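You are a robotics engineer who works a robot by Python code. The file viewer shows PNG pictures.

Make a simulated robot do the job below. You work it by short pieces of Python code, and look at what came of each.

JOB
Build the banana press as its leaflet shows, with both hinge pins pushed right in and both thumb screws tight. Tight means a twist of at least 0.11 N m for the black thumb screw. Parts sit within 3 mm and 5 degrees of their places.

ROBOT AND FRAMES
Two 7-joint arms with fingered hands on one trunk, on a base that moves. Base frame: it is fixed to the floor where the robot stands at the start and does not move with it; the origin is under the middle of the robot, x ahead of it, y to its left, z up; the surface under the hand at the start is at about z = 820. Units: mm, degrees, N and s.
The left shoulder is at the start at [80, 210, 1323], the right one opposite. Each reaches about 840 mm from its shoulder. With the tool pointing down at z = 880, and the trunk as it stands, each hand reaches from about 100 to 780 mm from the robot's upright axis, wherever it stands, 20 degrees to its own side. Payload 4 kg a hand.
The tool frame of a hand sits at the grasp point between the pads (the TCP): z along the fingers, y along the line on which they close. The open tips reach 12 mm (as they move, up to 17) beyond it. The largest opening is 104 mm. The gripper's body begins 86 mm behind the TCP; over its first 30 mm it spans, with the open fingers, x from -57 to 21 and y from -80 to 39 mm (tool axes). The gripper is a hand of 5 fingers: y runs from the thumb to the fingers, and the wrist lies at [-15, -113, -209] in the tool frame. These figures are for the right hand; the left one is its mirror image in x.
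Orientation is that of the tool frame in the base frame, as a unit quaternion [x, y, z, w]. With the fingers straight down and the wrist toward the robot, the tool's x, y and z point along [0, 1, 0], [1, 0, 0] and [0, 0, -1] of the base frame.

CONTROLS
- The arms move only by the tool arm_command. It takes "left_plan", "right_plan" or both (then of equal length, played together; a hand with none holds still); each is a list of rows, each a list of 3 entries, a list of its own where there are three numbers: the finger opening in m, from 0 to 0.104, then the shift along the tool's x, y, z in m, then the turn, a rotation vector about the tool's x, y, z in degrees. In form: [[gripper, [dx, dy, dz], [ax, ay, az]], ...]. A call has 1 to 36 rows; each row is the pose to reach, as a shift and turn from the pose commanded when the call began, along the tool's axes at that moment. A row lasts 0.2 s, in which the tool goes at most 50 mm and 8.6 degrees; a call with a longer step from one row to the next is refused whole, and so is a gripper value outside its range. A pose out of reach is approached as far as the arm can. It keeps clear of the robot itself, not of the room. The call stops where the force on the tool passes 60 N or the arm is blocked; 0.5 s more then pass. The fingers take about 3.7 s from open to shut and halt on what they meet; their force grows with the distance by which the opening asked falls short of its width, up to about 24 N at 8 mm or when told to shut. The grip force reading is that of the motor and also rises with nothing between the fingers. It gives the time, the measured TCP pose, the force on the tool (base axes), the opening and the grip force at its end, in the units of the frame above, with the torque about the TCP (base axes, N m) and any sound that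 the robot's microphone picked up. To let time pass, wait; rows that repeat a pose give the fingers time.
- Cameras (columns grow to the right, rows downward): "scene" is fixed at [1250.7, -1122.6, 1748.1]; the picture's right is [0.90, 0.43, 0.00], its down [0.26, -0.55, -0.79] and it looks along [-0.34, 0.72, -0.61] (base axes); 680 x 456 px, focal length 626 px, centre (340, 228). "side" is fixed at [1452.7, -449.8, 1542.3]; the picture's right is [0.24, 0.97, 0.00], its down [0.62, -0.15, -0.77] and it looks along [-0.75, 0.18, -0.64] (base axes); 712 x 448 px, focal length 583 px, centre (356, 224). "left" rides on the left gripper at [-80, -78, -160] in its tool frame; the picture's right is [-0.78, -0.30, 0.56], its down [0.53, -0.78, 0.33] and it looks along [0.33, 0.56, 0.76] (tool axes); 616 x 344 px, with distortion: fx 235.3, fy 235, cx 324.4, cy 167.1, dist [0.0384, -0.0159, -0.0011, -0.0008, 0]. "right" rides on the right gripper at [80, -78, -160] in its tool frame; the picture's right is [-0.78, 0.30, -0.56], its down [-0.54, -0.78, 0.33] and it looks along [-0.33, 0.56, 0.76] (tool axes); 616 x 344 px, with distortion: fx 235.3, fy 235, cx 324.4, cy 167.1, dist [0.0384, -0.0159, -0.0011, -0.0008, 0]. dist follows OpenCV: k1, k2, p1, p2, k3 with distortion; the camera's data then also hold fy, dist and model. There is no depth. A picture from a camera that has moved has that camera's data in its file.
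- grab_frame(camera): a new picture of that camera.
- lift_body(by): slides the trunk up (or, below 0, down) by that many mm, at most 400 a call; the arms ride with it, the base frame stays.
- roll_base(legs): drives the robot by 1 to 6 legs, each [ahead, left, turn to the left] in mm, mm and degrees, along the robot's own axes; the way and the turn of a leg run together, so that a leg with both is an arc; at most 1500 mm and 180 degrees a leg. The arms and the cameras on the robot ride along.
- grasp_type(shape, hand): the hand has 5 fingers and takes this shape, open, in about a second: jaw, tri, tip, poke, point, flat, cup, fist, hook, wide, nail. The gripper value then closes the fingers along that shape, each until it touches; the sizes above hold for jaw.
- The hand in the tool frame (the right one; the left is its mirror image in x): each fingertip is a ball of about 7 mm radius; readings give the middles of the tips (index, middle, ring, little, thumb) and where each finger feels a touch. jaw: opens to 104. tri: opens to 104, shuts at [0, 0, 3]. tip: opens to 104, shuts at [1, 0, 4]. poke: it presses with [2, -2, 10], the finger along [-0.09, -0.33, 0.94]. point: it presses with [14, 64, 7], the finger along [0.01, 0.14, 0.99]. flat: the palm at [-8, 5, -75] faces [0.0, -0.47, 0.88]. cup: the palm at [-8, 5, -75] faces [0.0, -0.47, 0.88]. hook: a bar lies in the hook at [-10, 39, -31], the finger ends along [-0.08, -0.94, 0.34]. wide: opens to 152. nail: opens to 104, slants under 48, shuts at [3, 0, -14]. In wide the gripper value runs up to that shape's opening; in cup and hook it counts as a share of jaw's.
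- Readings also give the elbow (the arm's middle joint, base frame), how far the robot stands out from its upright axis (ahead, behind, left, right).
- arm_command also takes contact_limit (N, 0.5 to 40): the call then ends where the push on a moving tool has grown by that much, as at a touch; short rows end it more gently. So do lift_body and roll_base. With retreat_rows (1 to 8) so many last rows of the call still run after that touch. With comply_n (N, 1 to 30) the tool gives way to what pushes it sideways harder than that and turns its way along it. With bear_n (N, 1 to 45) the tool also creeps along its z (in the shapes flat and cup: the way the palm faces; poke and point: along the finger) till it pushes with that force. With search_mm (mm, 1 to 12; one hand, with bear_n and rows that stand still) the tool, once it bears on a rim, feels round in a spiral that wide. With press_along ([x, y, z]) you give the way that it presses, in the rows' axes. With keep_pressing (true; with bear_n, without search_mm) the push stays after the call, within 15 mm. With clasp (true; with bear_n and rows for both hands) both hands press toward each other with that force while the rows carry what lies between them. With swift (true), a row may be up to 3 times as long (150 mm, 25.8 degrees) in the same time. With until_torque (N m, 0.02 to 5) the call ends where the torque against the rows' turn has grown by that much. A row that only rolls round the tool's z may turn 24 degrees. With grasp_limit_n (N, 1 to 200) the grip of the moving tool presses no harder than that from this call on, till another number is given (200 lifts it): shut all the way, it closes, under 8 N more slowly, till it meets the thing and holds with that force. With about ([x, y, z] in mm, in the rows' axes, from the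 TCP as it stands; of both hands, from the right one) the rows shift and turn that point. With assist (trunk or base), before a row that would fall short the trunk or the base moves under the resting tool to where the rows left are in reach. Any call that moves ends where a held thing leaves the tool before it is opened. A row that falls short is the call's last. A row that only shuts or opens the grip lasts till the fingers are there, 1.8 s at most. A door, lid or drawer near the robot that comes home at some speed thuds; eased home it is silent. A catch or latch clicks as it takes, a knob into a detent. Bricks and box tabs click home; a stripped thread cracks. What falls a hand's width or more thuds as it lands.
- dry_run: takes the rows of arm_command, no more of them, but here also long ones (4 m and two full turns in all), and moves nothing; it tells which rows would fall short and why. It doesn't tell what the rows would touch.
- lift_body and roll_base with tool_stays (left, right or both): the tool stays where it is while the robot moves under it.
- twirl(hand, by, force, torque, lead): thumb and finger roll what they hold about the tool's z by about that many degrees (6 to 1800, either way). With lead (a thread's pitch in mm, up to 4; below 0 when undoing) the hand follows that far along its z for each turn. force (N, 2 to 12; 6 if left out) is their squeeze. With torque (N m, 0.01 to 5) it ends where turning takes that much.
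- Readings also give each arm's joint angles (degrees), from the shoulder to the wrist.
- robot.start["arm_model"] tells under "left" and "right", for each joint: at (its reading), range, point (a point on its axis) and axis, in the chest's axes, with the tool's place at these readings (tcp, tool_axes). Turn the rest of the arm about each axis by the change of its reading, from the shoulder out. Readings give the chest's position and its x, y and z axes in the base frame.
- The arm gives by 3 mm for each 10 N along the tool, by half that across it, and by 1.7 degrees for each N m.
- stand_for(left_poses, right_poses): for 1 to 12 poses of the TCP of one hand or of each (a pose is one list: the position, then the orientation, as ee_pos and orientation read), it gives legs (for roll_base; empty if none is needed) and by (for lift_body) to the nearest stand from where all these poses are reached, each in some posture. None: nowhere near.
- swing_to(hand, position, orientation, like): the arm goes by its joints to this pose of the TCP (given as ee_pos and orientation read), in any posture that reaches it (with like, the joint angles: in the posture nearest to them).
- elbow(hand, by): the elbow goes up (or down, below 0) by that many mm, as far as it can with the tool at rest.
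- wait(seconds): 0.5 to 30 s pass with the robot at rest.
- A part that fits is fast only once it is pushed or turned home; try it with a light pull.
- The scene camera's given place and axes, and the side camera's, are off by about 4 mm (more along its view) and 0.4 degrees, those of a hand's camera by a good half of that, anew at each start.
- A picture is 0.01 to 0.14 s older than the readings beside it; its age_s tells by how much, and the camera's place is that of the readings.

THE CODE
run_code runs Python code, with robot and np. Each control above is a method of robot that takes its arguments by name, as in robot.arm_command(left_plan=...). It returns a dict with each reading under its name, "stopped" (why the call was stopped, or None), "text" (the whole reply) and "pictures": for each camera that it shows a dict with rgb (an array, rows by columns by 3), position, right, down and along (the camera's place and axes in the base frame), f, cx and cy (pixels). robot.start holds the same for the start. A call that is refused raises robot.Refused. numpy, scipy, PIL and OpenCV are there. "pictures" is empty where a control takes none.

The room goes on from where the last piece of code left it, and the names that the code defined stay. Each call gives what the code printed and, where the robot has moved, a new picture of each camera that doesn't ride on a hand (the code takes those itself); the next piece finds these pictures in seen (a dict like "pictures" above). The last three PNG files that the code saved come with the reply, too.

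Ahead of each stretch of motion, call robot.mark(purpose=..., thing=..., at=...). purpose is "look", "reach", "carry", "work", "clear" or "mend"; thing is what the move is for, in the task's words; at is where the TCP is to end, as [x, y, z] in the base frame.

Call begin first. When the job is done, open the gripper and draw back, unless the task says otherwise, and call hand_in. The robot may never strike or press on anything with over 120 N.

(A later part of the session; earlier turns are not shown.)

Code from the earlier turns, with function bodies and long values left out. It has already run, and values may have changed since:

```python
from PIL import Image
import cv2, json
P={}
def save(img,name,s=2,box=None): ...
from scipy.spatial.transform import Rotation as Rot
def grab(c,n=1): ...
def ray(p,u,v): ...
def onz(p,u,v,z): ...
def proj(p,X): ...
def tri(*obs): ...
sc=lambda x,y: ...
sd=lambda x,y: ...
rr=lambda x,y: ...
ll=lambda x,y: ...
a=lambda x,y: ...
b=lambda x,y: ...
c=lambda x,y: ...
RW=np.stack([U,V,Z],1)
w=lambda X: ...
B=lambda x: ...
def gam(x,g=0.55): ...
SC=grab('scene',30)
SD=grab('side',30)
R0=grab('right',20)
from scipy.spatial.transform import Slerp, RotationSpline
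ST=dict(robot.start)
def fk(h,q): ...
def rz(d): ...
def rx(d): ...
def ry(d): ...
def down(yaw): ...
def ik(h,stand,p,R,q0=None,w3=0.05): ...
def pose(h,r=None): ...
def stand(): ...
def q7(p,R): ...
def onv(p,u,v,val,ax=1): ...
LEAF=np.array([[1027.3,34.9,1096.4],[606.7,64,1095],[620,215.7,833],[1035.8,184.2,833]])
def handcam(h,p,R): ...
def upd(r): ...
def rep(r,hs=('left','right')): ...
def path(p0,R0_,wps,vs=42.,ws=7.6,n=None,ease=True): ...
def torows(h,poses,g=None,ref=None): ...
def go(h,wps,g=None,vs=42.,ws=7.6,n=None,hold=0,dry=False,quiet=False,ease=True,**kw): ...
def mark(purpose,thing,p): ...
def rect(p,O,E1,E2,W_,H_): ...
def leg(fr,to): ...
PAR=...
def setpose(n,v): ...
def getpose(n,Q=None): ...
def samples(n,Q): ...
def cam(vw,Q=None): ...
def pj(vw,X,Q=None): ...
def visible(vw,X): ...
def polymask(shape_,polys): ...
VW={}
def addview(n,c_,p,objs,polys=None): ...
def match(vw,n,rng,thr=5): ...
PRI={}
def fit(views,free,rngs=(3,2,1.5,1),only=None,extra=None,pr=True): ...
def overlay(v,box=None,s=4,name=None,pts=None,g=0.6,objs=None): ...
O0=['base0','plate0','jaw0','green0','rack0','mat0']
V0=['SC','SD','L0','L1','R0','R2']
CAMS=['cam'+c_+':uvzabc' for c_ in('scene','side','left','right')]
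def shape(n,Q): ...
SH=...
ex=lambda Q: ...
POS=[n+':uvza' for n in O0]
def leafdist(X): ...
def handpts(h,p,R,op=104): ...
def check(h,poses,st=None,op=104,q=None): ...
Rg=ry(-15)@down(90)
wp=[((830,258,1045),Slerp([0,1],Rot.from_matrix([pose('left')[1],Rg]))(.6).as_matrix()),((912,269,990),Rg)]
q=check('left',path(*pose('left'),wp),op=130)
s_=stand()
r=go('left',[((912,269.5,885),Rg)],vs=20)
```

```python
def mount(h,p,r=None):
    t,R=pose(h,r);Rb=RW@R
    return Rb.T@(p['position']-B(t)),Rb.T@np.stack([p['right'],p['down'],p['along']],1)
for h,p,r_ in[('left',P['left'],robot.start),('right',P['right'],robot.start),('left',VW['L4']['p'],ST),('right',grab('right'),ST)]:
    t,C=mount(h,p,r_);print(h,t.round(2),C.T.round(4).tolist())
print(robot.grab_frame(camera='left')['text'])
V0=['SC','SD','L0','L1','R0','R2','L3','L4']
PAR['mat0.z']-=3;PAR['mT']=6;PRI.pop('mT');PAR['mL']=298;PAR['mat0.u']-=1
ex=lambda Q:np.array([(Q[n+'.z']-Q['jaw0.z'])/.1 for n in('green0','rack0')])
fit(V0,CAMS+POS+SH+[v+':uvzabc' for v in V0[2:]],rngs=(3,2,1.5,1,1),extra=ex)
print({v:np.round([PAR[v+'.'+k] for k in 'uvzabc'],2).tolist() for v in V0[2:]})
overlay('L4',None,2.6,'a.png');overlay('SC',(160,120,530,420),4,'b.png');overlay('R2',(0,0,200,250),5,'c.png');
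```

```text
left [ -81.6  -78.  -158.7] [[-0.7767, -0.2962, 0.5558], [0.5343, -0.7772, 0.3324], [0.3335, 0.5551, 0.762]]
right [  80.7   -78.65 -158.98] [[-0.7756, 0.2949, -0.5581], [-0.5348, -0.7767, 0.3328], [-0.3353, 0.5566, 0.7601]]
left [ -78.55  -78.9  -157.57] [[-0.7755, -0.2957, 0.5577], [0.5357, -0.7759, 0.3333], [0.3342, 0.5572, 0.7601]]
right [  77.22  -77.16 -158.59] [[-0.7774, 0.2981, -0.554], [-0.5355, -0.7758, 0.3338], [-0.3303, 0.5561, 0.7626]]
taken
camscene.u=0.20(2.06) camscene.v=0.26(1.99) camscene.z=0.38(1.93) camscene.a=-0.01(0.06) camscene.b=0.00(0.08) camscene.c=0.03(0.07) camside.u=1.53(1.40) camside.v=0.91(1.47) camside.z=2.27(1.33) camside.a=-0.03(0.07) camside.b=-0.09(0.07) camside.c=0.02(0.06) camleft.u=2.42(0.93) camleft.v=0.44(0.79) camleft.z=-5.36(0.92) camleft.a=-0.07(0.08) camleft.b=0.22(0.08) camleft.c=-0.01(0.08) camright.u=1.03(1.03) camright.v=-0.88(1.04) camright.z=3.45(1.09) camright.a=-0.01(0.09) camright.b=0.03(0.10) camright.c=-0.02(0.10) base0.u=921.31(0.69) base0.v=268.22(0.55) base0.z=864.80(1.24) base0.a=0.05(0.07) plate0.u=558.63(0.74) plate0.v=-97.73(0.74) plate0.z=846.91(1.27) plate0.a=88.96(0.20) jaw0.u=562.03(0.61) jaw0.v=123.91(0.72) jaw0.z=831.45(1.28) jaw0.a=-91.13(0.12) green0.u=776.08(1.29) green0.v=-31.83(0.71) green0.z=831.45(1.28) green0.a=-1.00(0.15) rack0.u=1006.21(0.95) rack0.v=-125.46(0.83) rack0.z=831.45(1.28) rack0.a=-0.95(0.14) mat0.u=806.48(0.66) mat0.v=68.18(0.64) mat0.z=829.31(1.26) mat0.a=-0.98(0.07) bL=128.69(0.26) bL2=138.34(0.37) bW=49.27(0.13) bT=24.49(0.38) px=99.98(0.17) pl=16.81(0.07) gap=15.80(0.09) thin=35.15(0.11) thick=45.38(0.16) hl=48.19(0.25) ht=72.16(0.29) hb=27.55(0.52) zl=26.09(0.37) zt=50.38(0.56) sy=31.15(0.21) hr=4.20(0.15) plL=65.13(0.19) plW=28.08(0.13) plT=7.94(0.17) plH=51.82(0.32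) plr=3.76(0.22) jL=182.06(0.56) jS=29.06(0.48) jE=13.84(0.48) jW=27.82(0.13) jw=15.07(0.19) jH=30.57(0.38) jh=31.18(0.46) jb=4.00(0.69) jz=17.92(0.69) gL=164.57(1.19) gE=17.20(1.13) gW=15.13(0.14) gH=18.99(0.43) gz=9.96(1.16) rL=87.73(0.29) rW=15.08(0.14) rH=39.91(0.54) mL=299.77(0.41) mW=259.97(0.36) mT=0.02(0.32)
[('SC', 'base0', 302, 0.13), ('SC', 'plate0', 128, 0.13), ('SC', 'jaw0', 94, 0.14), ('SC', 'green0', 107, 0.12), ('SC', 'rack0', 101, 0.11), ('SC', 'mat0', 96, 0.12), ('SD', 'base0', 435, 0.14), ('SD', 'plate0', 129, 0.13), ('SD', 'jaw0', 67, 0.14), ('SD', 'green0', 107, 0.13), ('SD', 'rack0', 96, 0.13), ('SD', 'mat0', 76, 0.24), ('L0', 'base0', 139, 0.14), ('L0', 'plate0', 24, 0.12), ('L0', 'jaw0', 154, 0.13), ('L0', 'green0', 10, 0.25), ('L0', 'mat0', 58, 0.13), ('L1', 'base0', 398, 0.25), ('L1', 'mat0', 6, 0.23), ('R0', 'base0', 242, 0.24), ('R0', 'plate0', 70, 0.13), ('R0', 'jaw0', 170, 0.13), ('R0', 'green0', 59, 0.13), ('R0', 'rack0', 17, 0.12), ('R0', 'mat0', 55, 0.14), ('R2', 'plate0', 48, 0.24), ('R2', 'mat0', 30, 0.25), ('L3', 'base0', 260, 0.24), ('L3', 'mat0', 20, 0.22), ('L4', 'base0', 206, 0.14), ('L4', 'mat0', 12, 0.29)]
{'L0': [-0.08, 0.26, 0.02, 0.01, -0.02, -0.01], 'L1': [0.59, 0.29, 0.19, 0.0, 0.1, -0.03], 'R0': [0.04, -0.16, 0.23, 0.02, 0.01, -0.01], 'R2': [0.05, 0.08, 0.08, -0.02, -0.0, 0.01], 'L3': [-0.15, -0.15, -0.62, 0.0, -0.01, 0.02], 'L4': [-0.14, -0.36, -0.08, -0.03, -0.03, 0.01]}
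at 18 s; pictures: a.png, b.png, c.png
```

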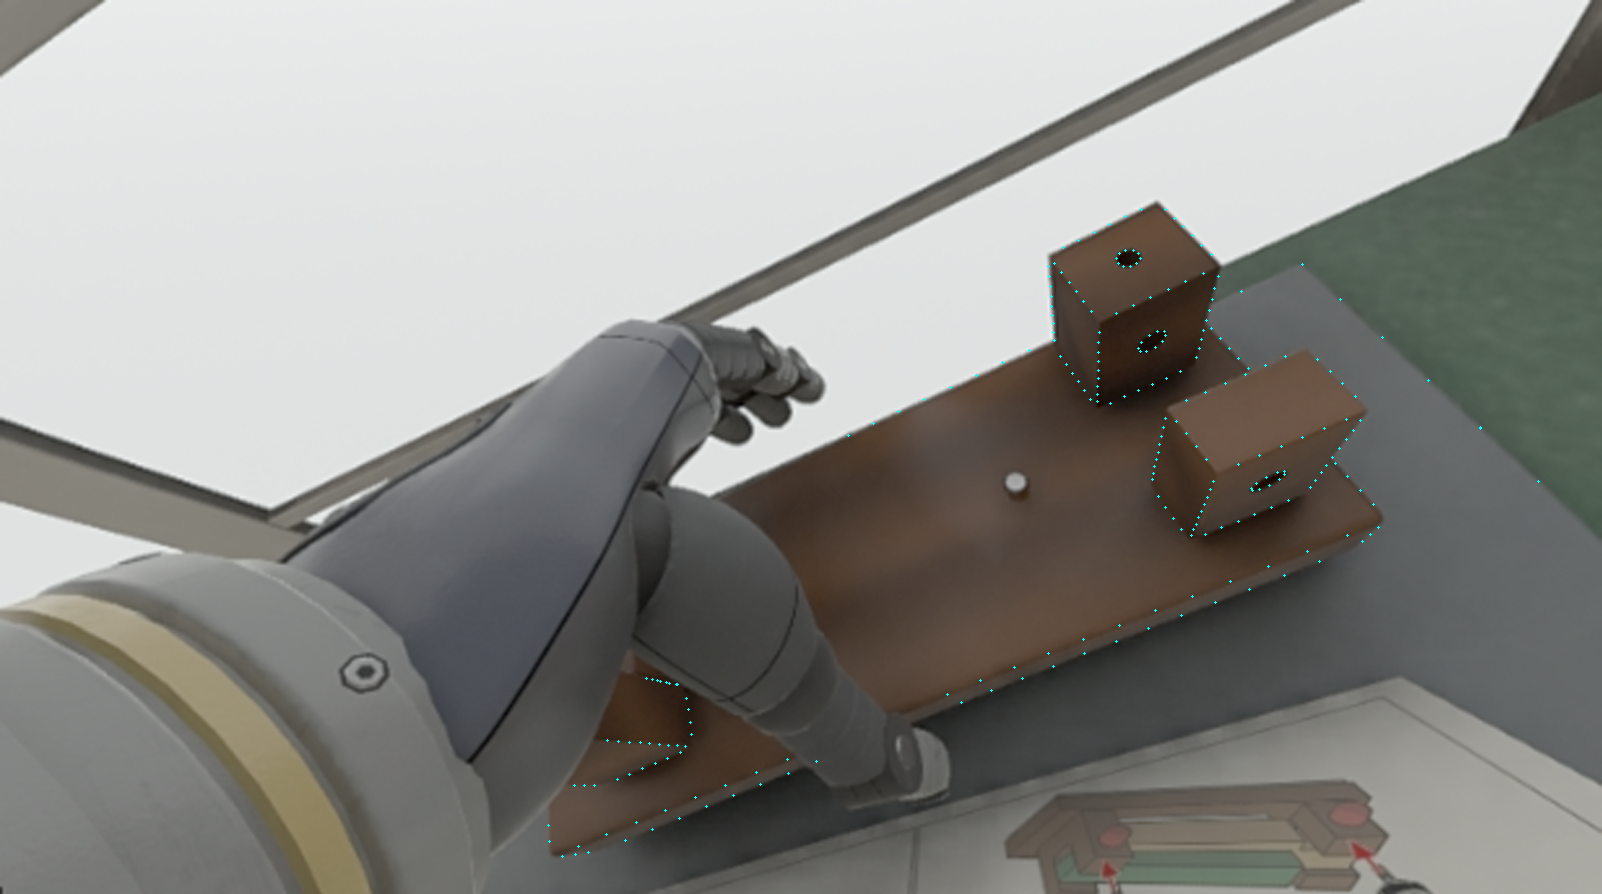

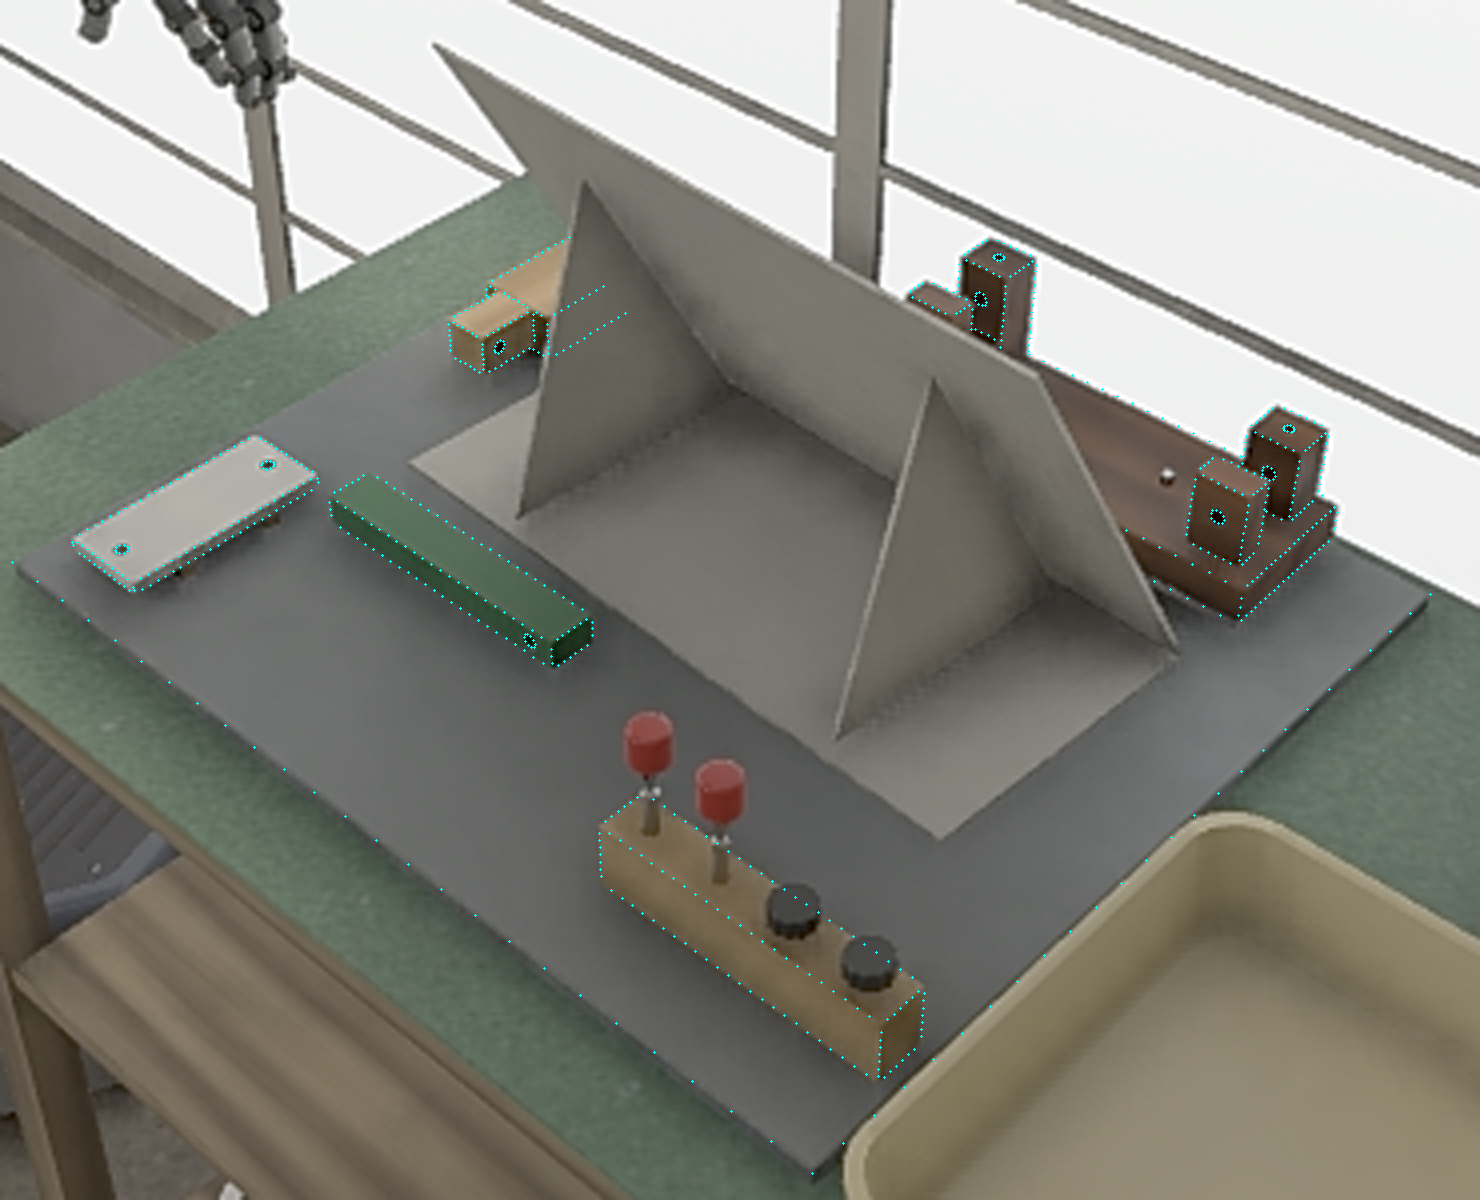

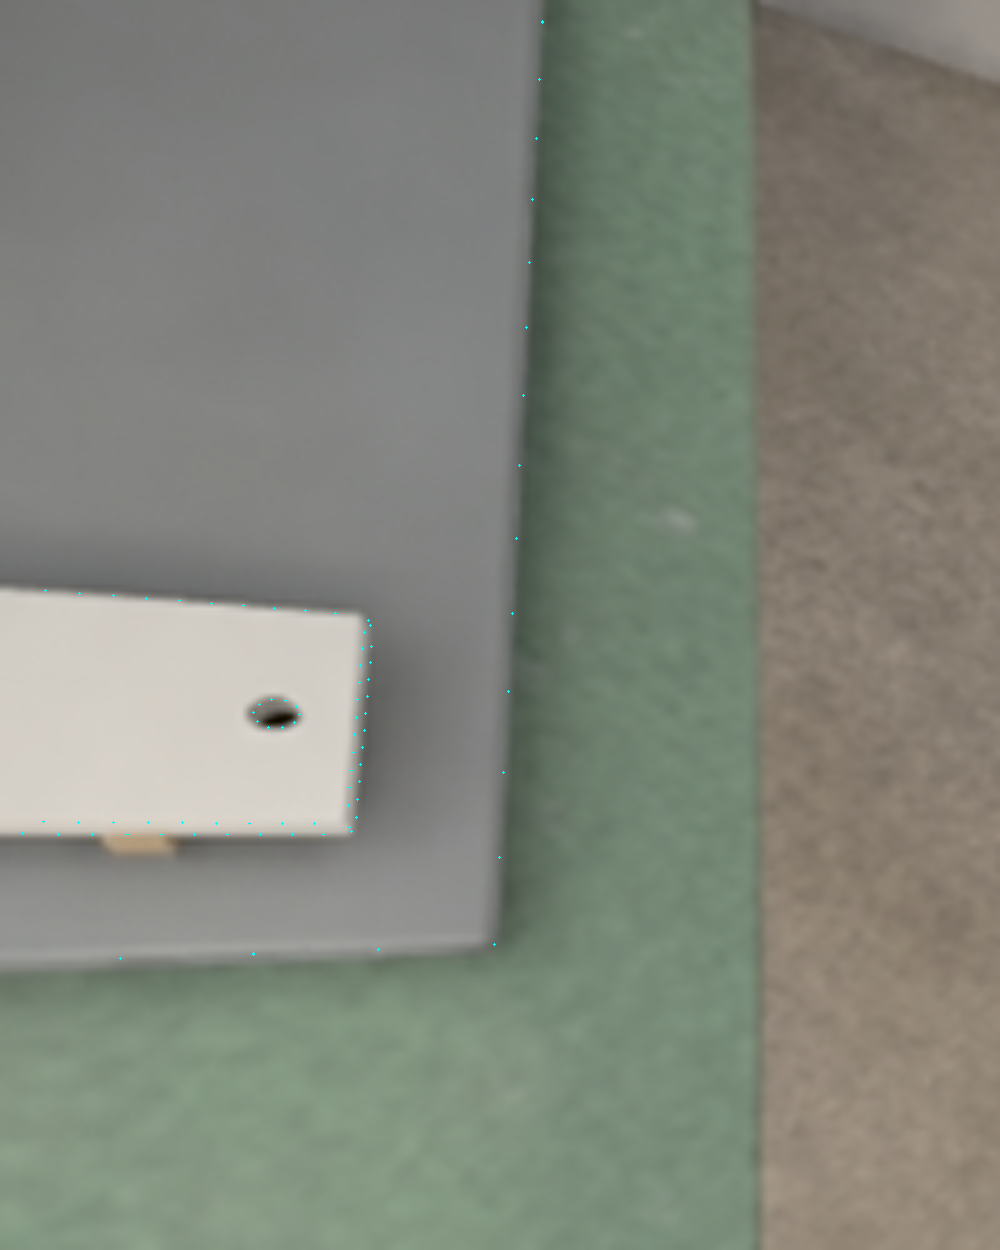

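```python
def orth(C):
    u_,_,vt=np.linalg.svd(C);return u_@vt
MC={'left':orth(np.array([[-0.7763,-0.2962,0.5564],[0.5351,-0.7764,0.3331],[0.3333,0.5562,0.7612]]).T),
    'right':orth(np.array([[-0.7763,0.2962,-0.5564],[-0.5351,-0.7764,0.3331],[-0.3333,0.5562,0.7612]]).T)}
MT={'left':np.array([-80,-78,-159.5]),'right':np.array([80,-78,-159.5])}
poser=pose
def toolof(h,p):
    R=orth(np.stack([p['right'],p['down'],p['along']],1))@MC[h].T
    return RW.T@(np.array(p['position'])-R@MT[h]),RW.T@R
_pc={};DIFF={'left':[],'right':[]}
def pose(h,r=None):
    if r is not None: return poser(h,r)
    k=(h,ST['time'],tuple(ST[h+'_ee_pos']))
    if k not in _pc:
        _pc[k]=toolof(h,robot.grab_frame(camera=h)['pictures'][h]);p,R=poser(h);t,C=_pc[k]
        DIFF[h].append(np.r_[C.T@(p-t),np.degrees(Rot.from_matrix(C.T@R).as_rotvec())])
    return _pc[k][0].copy(),_pc[k][1].copy()
def tips(h):
    p,R=pose(h);return (np.array(ST[h+'_fingertips'])@R.T+p).round(1)
print(pose('left'))
r=go('left',[((911,268.5,855),Rg)],vs=8,contact_limit=5)
print(tips('left'))
if not r['stopped']:
    r=go('left',[pose('left')],g=80,hold=1);print(tips('left'))
save(gam(grab('left',4)['rgb'],.7),'a.png',2)
```

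```text
(array([910.79644257, 268.05227149, 881.69314647]), array([[-0.96458948, -0.00595273,  0.26368865],
       [-0.00661523,  0.9999768 , -0.0016246 ],
       [-0.26367286, -0.00331143, -0.96460648]]))
stopped: stopped in row 4 (left hand): the force on the tool changed by as much as was asked; the commanded pose now lies on the row's line, as far along as the tool got t 19.8
left [910.8 268.4 873.3] y [0.002 1.    0.002] z [ 0.247  0.001 -0.969] 
  F [1.8 0.7 0.4] T [-0.02  0.19 -0.06] open 117.1 gf 0.0 
  q [27.6, 58.4, 23.2, 27.8, -58.1, -72.3, 100.2] elb [ 539.8  136.2 1088. ]
  > left_touch: [-, -, -, [54.7, 20.0, -80.3], -]
  > left joints allow a turn about the tool's z of: [160.0, -10.0]
  > stopped in row 4 (left hand): the force on the tool changed by as much as was asked; the commanded pose now lies on the row's line, as far along as the tool got
  stand [ 112.1   51.7  -35.8 1259.2]
[[917.5 332.6 876.1]
 [899.6 333.8 869.7]
 [882.6 333.2 868.3]
 [863.2 331.5 883.9]
 [910.1 203.4 875. ]]
at 20 s; pictures: scene, side, a.png
```

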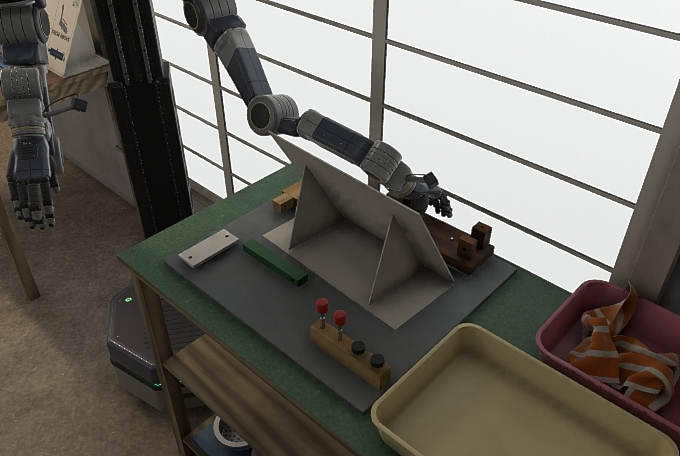

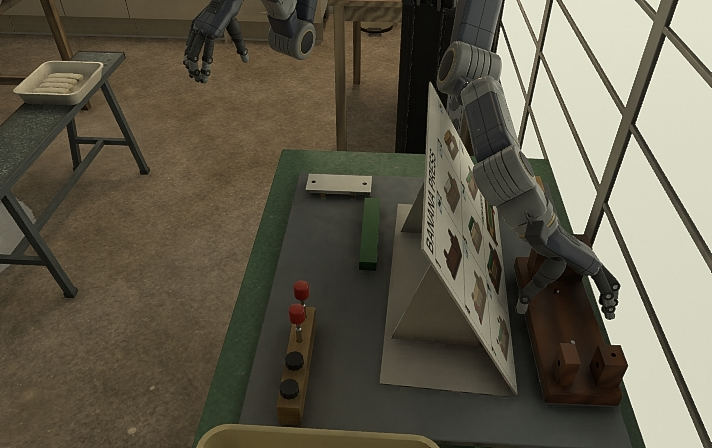

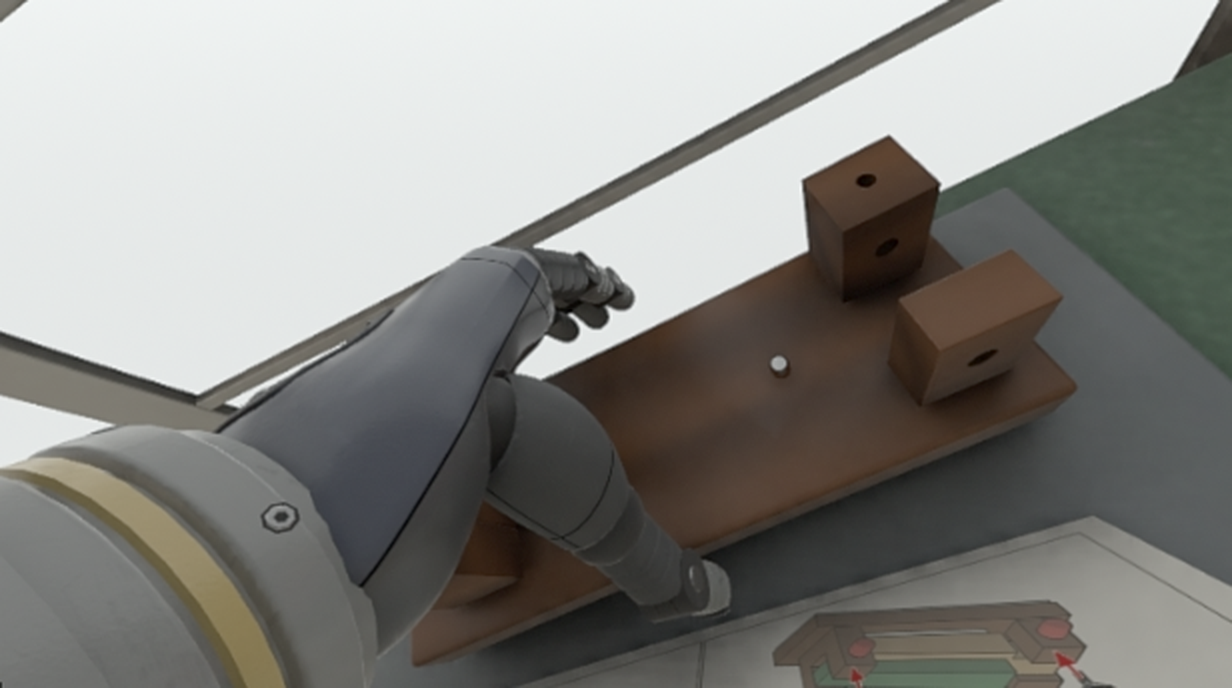

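```python
Rg=ry(-9.5)@down(90)
s_=stand();q=check('left',[((917,269,905),Rg)],op=116);check('left',[((917,269,855),Rg)],st=s_[:3]+(s_[3]-50,),op=116,q=q)
d=robot.dry_run(left_plan=torows('left',[(np.array((917,269,905)),Rg)]));print(d['text'])
if 'every row is in reach' in d['text']:
    mark('mend','press base',(917,269,855))
    r=go('left',[((917,269,905),Rg)],vs=15,ws=3)
    J=ik('left',stand(),*pose('left'),ST['left_joint angles'],w3=0)[2];print(J)
    A=np.linspace(w(ST['left_elbow']),J[2],9)-[0,0,50];print(leafdist(A).round())
```

```text
[917 269 905] [ 31.  67.  20.  17. -57. -77.  99.] 0.0 elb [ 568.  145. 1125.] leaf hand/arm 37.0 32.0 maxv 342.0 minz 892.0 1063.0
[917 269 855] [ 31.  67.  18.  17. -55. -77.  99.] 0.0 elb [ 568.  147. 1075.] leaf hand/arm 12.0 12.0 maxv 342.0 minz 842.0 1013.0
every row is in reach
left fingertips at the last pose, as now bent (base frame): [[979.0, 58.0, 905.0], [964.0, 64.0, 901.0], [947.0, 69.0, 902.0], [928.0, 73.0, 919.0], [937.0, -63.0, 907.0]]
stopped: None t 21.0
left [917.7 269.4 903.7] y [-0.004  1.    -0.005] z [ 0.175 -0.004 -0.985] 
  F [ 0.6  0.2 -0.1] T [-0.02  0.01  0.01] open 117.1 gf 0.0 
  q [29.4, 65.7, 22.8, 20.7, -58.3, -76.8, 98.1] elb [ 565.1  140.  1119.2]
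  > left joints allow a turn about the tool's z of: [150.0, 0.0]
  stand [ 112.    51.6  -35.8 1259.2]
[[ 300.  175. 1259.]
 [ 567.  142. 1125.]
 [ 867.  157. 1108.]]
[69. 55. 58. 61. 64. 68. 71. 74. 78.]
at 21 s; pictures: scene, side
```

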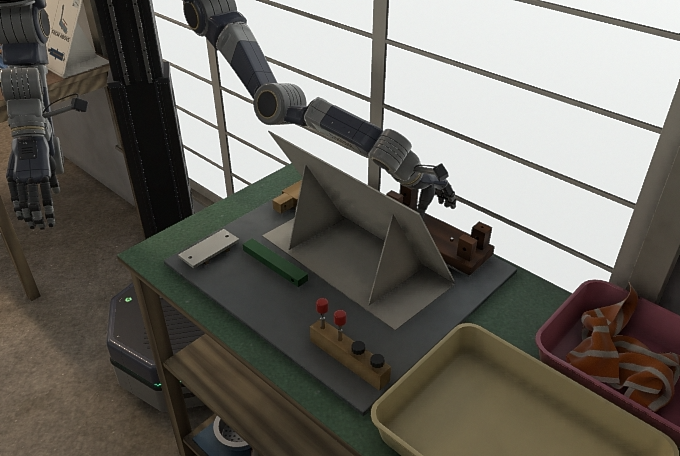

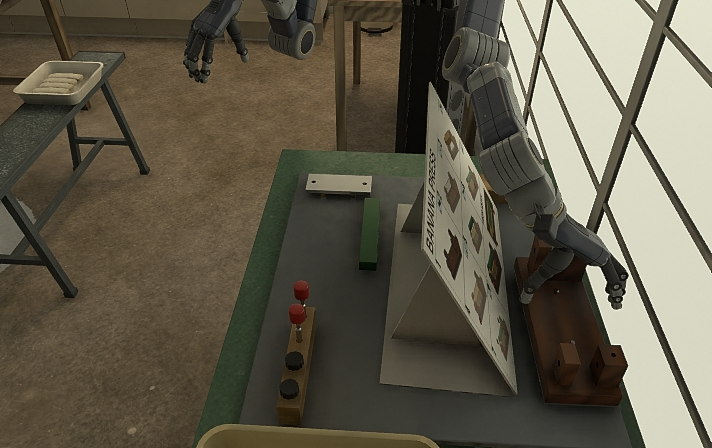

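```python
mark('reach','press base',(917,269,854))
r=upd(robot.lift_body(by=-49,contact_limit=4));rep(r,('left',));print(tips('left'))
if not r['stopped']:
    r=go('left',[pose('left')],g=80,hold=1);print(tips('left'))
save(gam(grab('left',4)['rgb'],.7),'a.png',2)
```

```text
stopped: None t 24.8
left [917.8 268.9 853.6] y [-0.002  1.    -0.004] z [ 0.176 -0.004 -0.984] 
  F [-0.2  0.6  0.4] T [-0.02  0.03  0.  ] open 117.1 gf 0.1 
  q [29.5, 65.9, 22.9, 20.1, -58.5, -76.5, 98.4] elb [ 565.2  141.9 1072.1]
  stand [ 112.1   51.7  -35.8 1210.5]
[[924.4 333.2 855.5]
 [906.1 334.2 850.4]
 [889.1 333.6 850.3]
 [871.5 331.8 869.2]
 [917.6 204.  855.7]]
stopped: None t 26.2
left [918.9 268.8 855.2] y [ 0.004  1.    -0.006] z [ 0.178 -0.007 -0.984] 
  F [0.5 1.8 3. ] T [-0.12  0.04 -0.17] open 92.4 gf 23.6 
  q [29.4, 65.7, 23.0, 20.8, -58.4, -76.6, 97.7] elb [ 561.6  140.5 1068.2]
  > left_mean force: [0.24, 0.93, 1.38]
  > left_touch: [[-6.2, 49.3, -6.8], [11.3, 49.6, 4.6], [28.3, 49.1, 0.2], [42.6, 49.0, -18.1], [-1.3, -50.6, -9.3]]
  > right_mean force: [0.05, 0.18, -0.08]
  > left joints allow a turn about the tool's z of: [150.0, 0.0]
  stand [ 112.1   51.7  -35.8 1210.6]
[[925.4 324.1 852.1]
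 [908.3 323.  850.2]
 [892.3 322.3 850.3]
 [873.2 323.5 863.3]
 [918.7 211.1 854.1]]
at 26 s; pictures: scene, side, a.png
```

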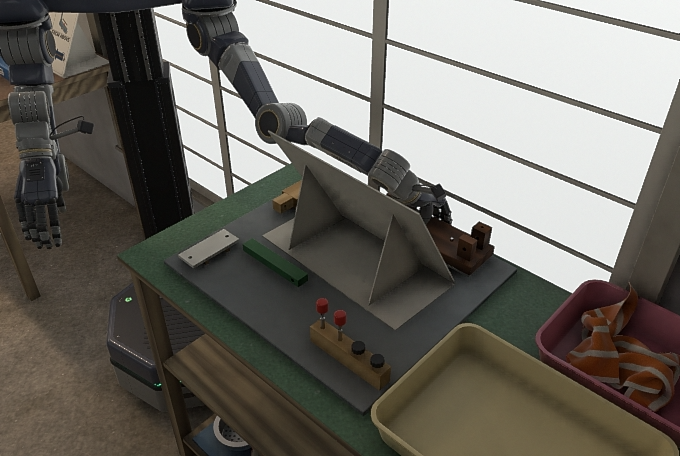

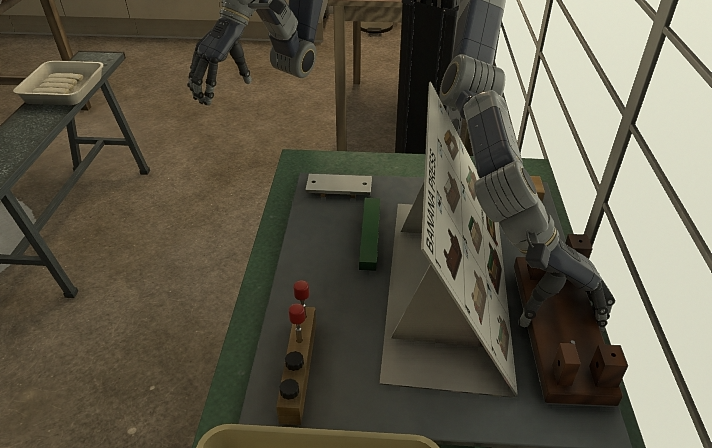

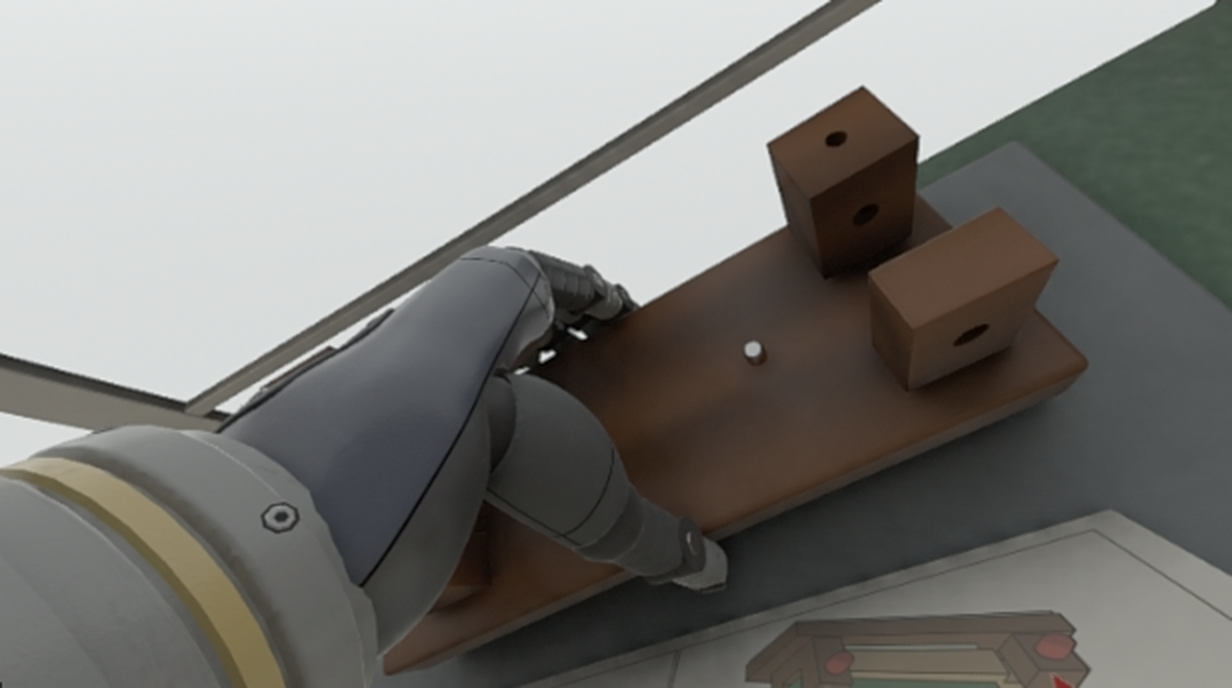

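```python
addview('L5','left',grab('left',8),O0)
mark('carry','press base',(917,269,870))
r=upd(robot.lift_body(by=14,contact_limit=14));rep(r,('left',));print(tips('left'))
addview('L6','left',grab('left',4),O0);overlay('L6',None,2.6,'a.png');
```

```text
stopped: the force on the tool changed by as much as was asked; the commanded pose is now the measured one t 27.9
left [916.1 268.5 857.3] y [ 0.005  1.    -0.018] z [ 0.167 -0.018 -0.986] 
  F [ 1.5  0.3 -3.6] T [-0.09  0.03  0.01] open 92.5 gf 23.6 
  q [29.7, 65.7, 23.4, 19.4, -58.3, -75.9, 98.2] elb [ 561.2  145.1 1079.2]
  > left_touch: [[-6.1, 48.9, -5.9], [11.4, 48.3, 3.8], [27.2, 49.4, -0.5], -, [-0.9, -50.5, -6.4]]
  > stopped: the force on the tool changed by as much as was asked; the commanded pose is now the measured one
  stand [ 112.1   51.7  -35.8 1220.4]
[[922.6 323.7 853.5]
 [905.4 322.7 851.8]
 [889.6 322.4 851.8]
 [870.5 324.7 867.7]
 [917.  210.6 856.1]]
at 28 s; pictures: scene, side, a.png
```

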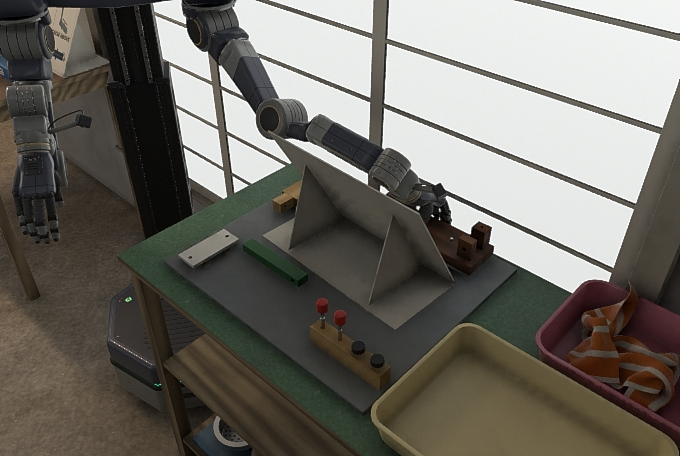

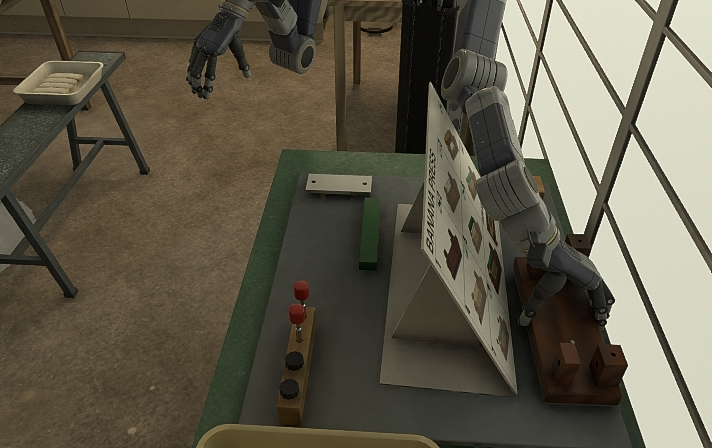

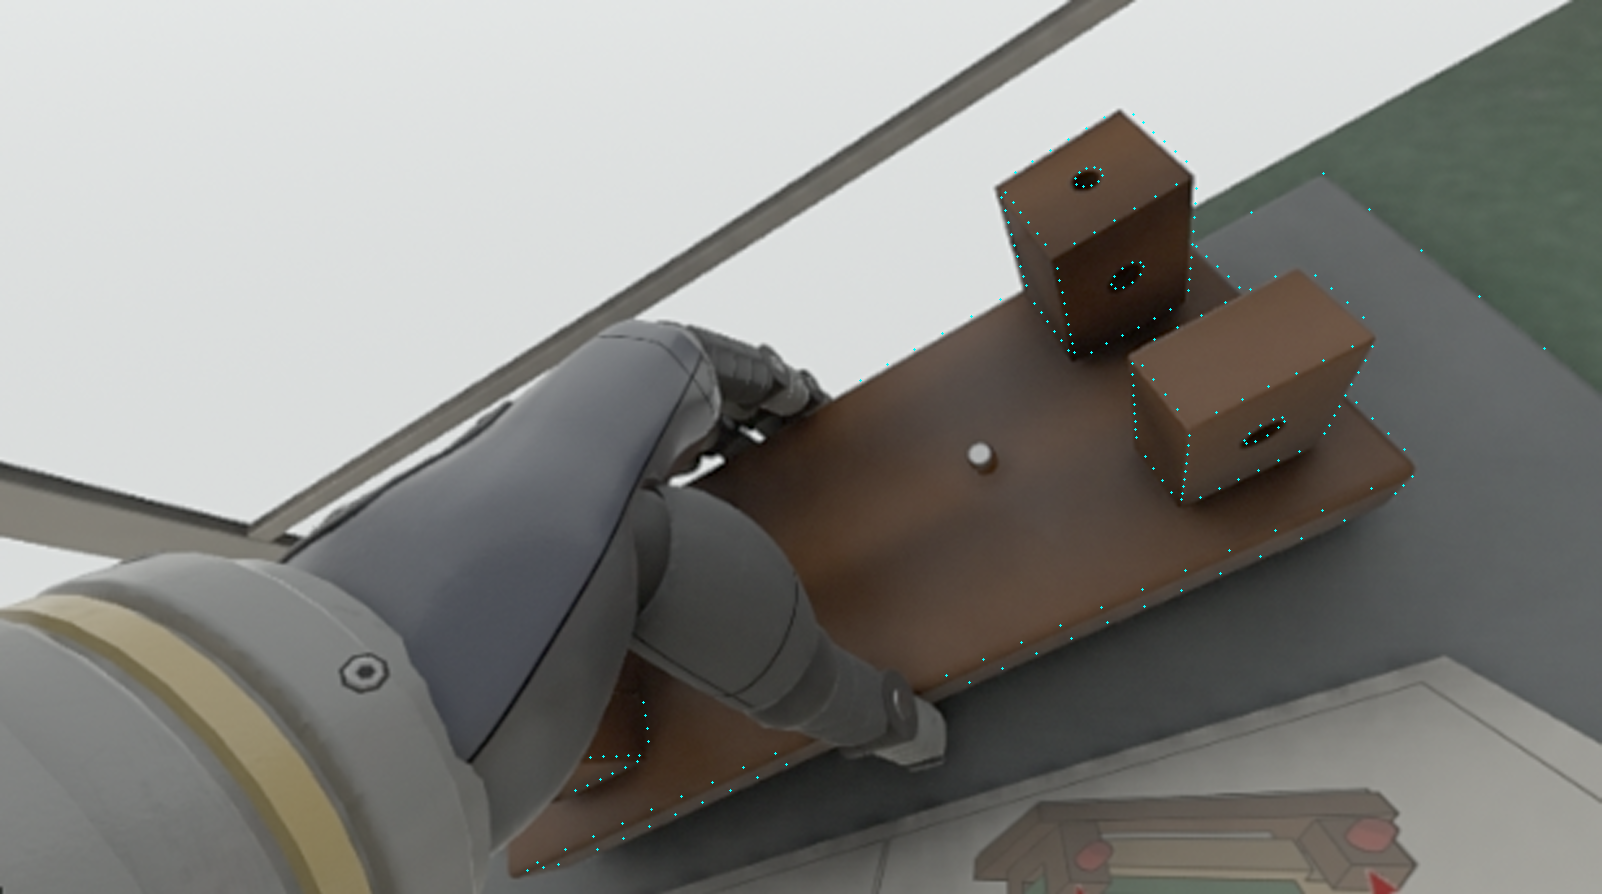

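```python
SD2=grab('side',30);SC2=grab('scene',30)
def shift(A,B_,box):
    f=lambda p:p['rgb'][box[1]:box[3],box[0]:box[2]].mean(2).astype(np.float32)
    return cv2.findTransformECC(f(A),f(B_),np.eye(2,3,dtype=np.float32),cv2.MOTION_TRANSLATION,(3,100,1e-7),None,1)[1][:,2].round(3)
print('base',shift(SD,SD2,(535,345,635,412)),shift(SC,SC2,(455,220,500,280)),'rack',shift(SD,SD2,(270,275,325,425)),shift(SC,SC2,(305,295,395,395)))
f=lambda p,b_:np.array(Image.fromarray(np.clip(p['rgb']*3.2,0,255).astype(np.uint8)).crop(b_).resize(((b_[2]-b_[0])*12,(b_[3]-b_[1])*12),Image.BICUBIC))
Image.fromarray(np.hstack([f(SC,(430,235,500,290)),f(SC2,(430,235,500,290))])).save('a.png')
save(np.clip((R0['rgb']-20)*3,0,255),'b.png',12,(215,10,345,85))
save(np.clip((VW['L5']['p']['rgb']-15)*3,0,255),'c.png',4,(180,150,580,344))
```

```text
base [-0.2   -0.314] [-0.341 -0.082] rack [ 0.    -0.069] [ 0.032 -0.052]
at 28 s; pictures: a.png, b.png, c.png
```

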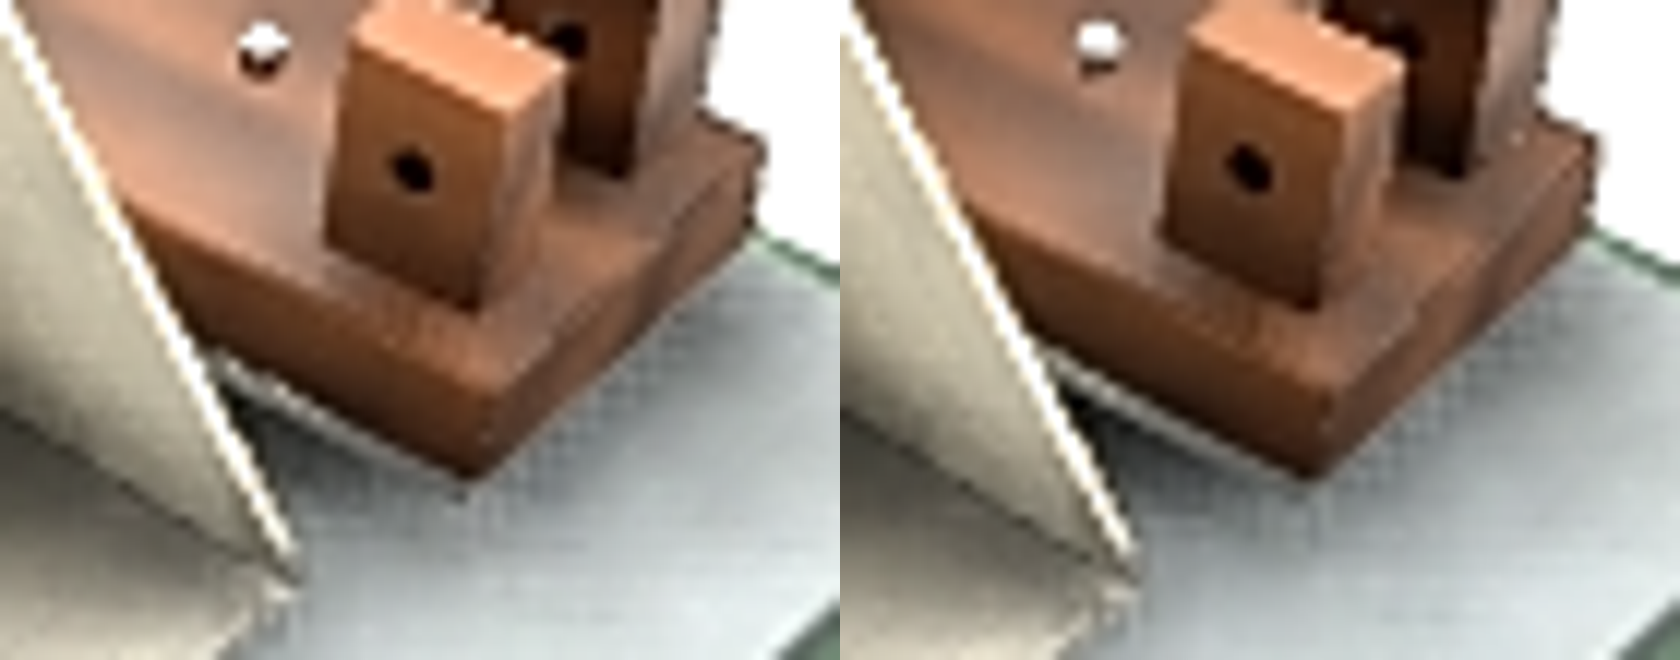

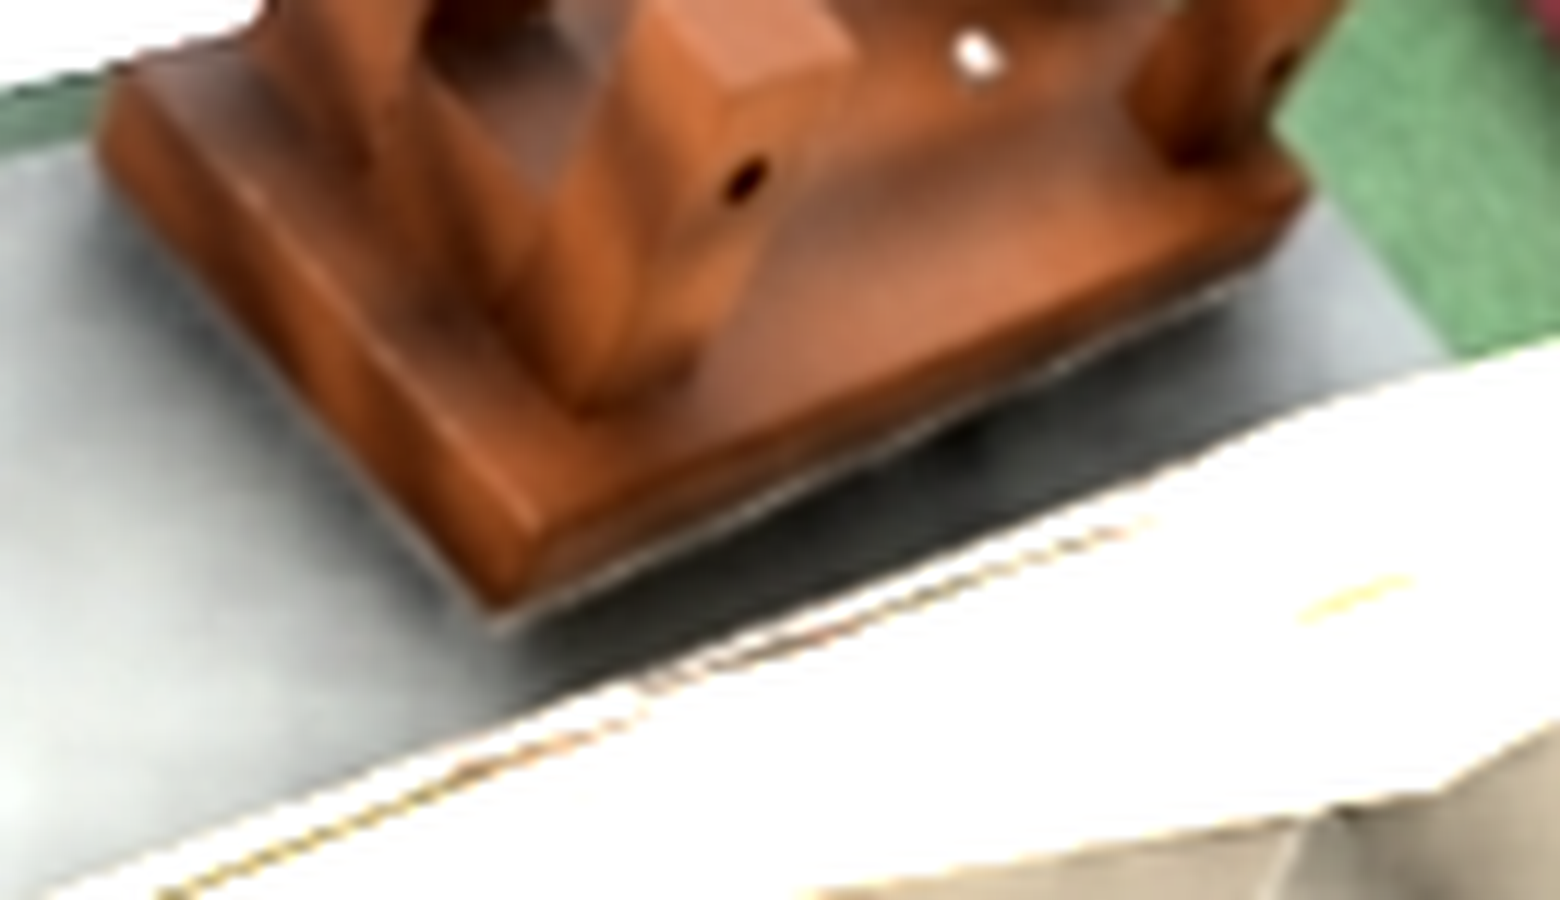

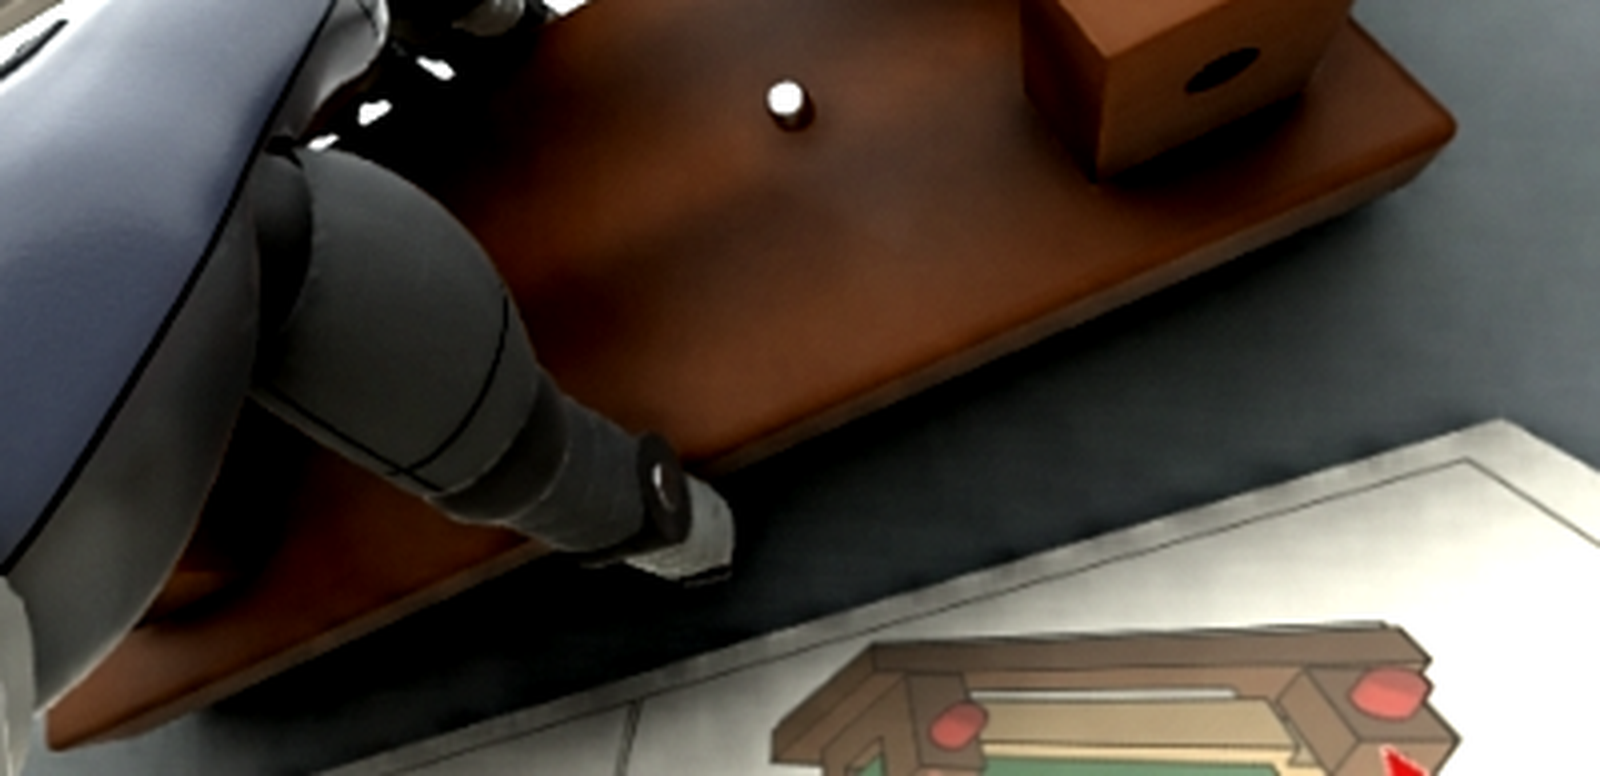

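```python
r=upd(robot.lift_body(by=20,contact_limit=20));rep(r,('left',));print(tips('left'))
SD3=grab('side',10);SC3=grab('scene',10)
print('base',shift(SD,SD3,(535,345,635,412)),shift(SC,SC3,(455,220,500,280)))
addview('L6','left',grab('left',4),O0);overlay('L6',None,2.6,'a.png');save(gam(SD3['rgb']),'b.png',6,(500,225,650,420))
```

```text
stopped: the held thing left the tool; the commanded pose is now the measured one t 29.9
left [917.8 268.6 881.1] y [ 0.004  1.    -0.008] z [ 0.17  -0.009 -0.985] 
  F [ 0.2 -0.8  0.5] T [0.02 0.01 0.03] open 79.7 gf 0.1 
  q [29.6, 65.9, 23.4, 19.3, -58.8, -76.1, 98.3] elb [ 562.8  143.  1100.4]
  > stopped: the held thing left the tool; the commanded pose is now the measured one
  stand [ 112.    51.6  -35.8 1241.1]
[[923.8 314.3 877.9]
 [908.8 316.4 874.8]
 [892.2 315.8 875.9]
 [874.2 315.8 886.5]
 [918.7 219.9 878.1]]
base [-0.68  -1.518] [-0.874 -0.294]
at 30 s; pictures: scene, side, a.png, b.png
```

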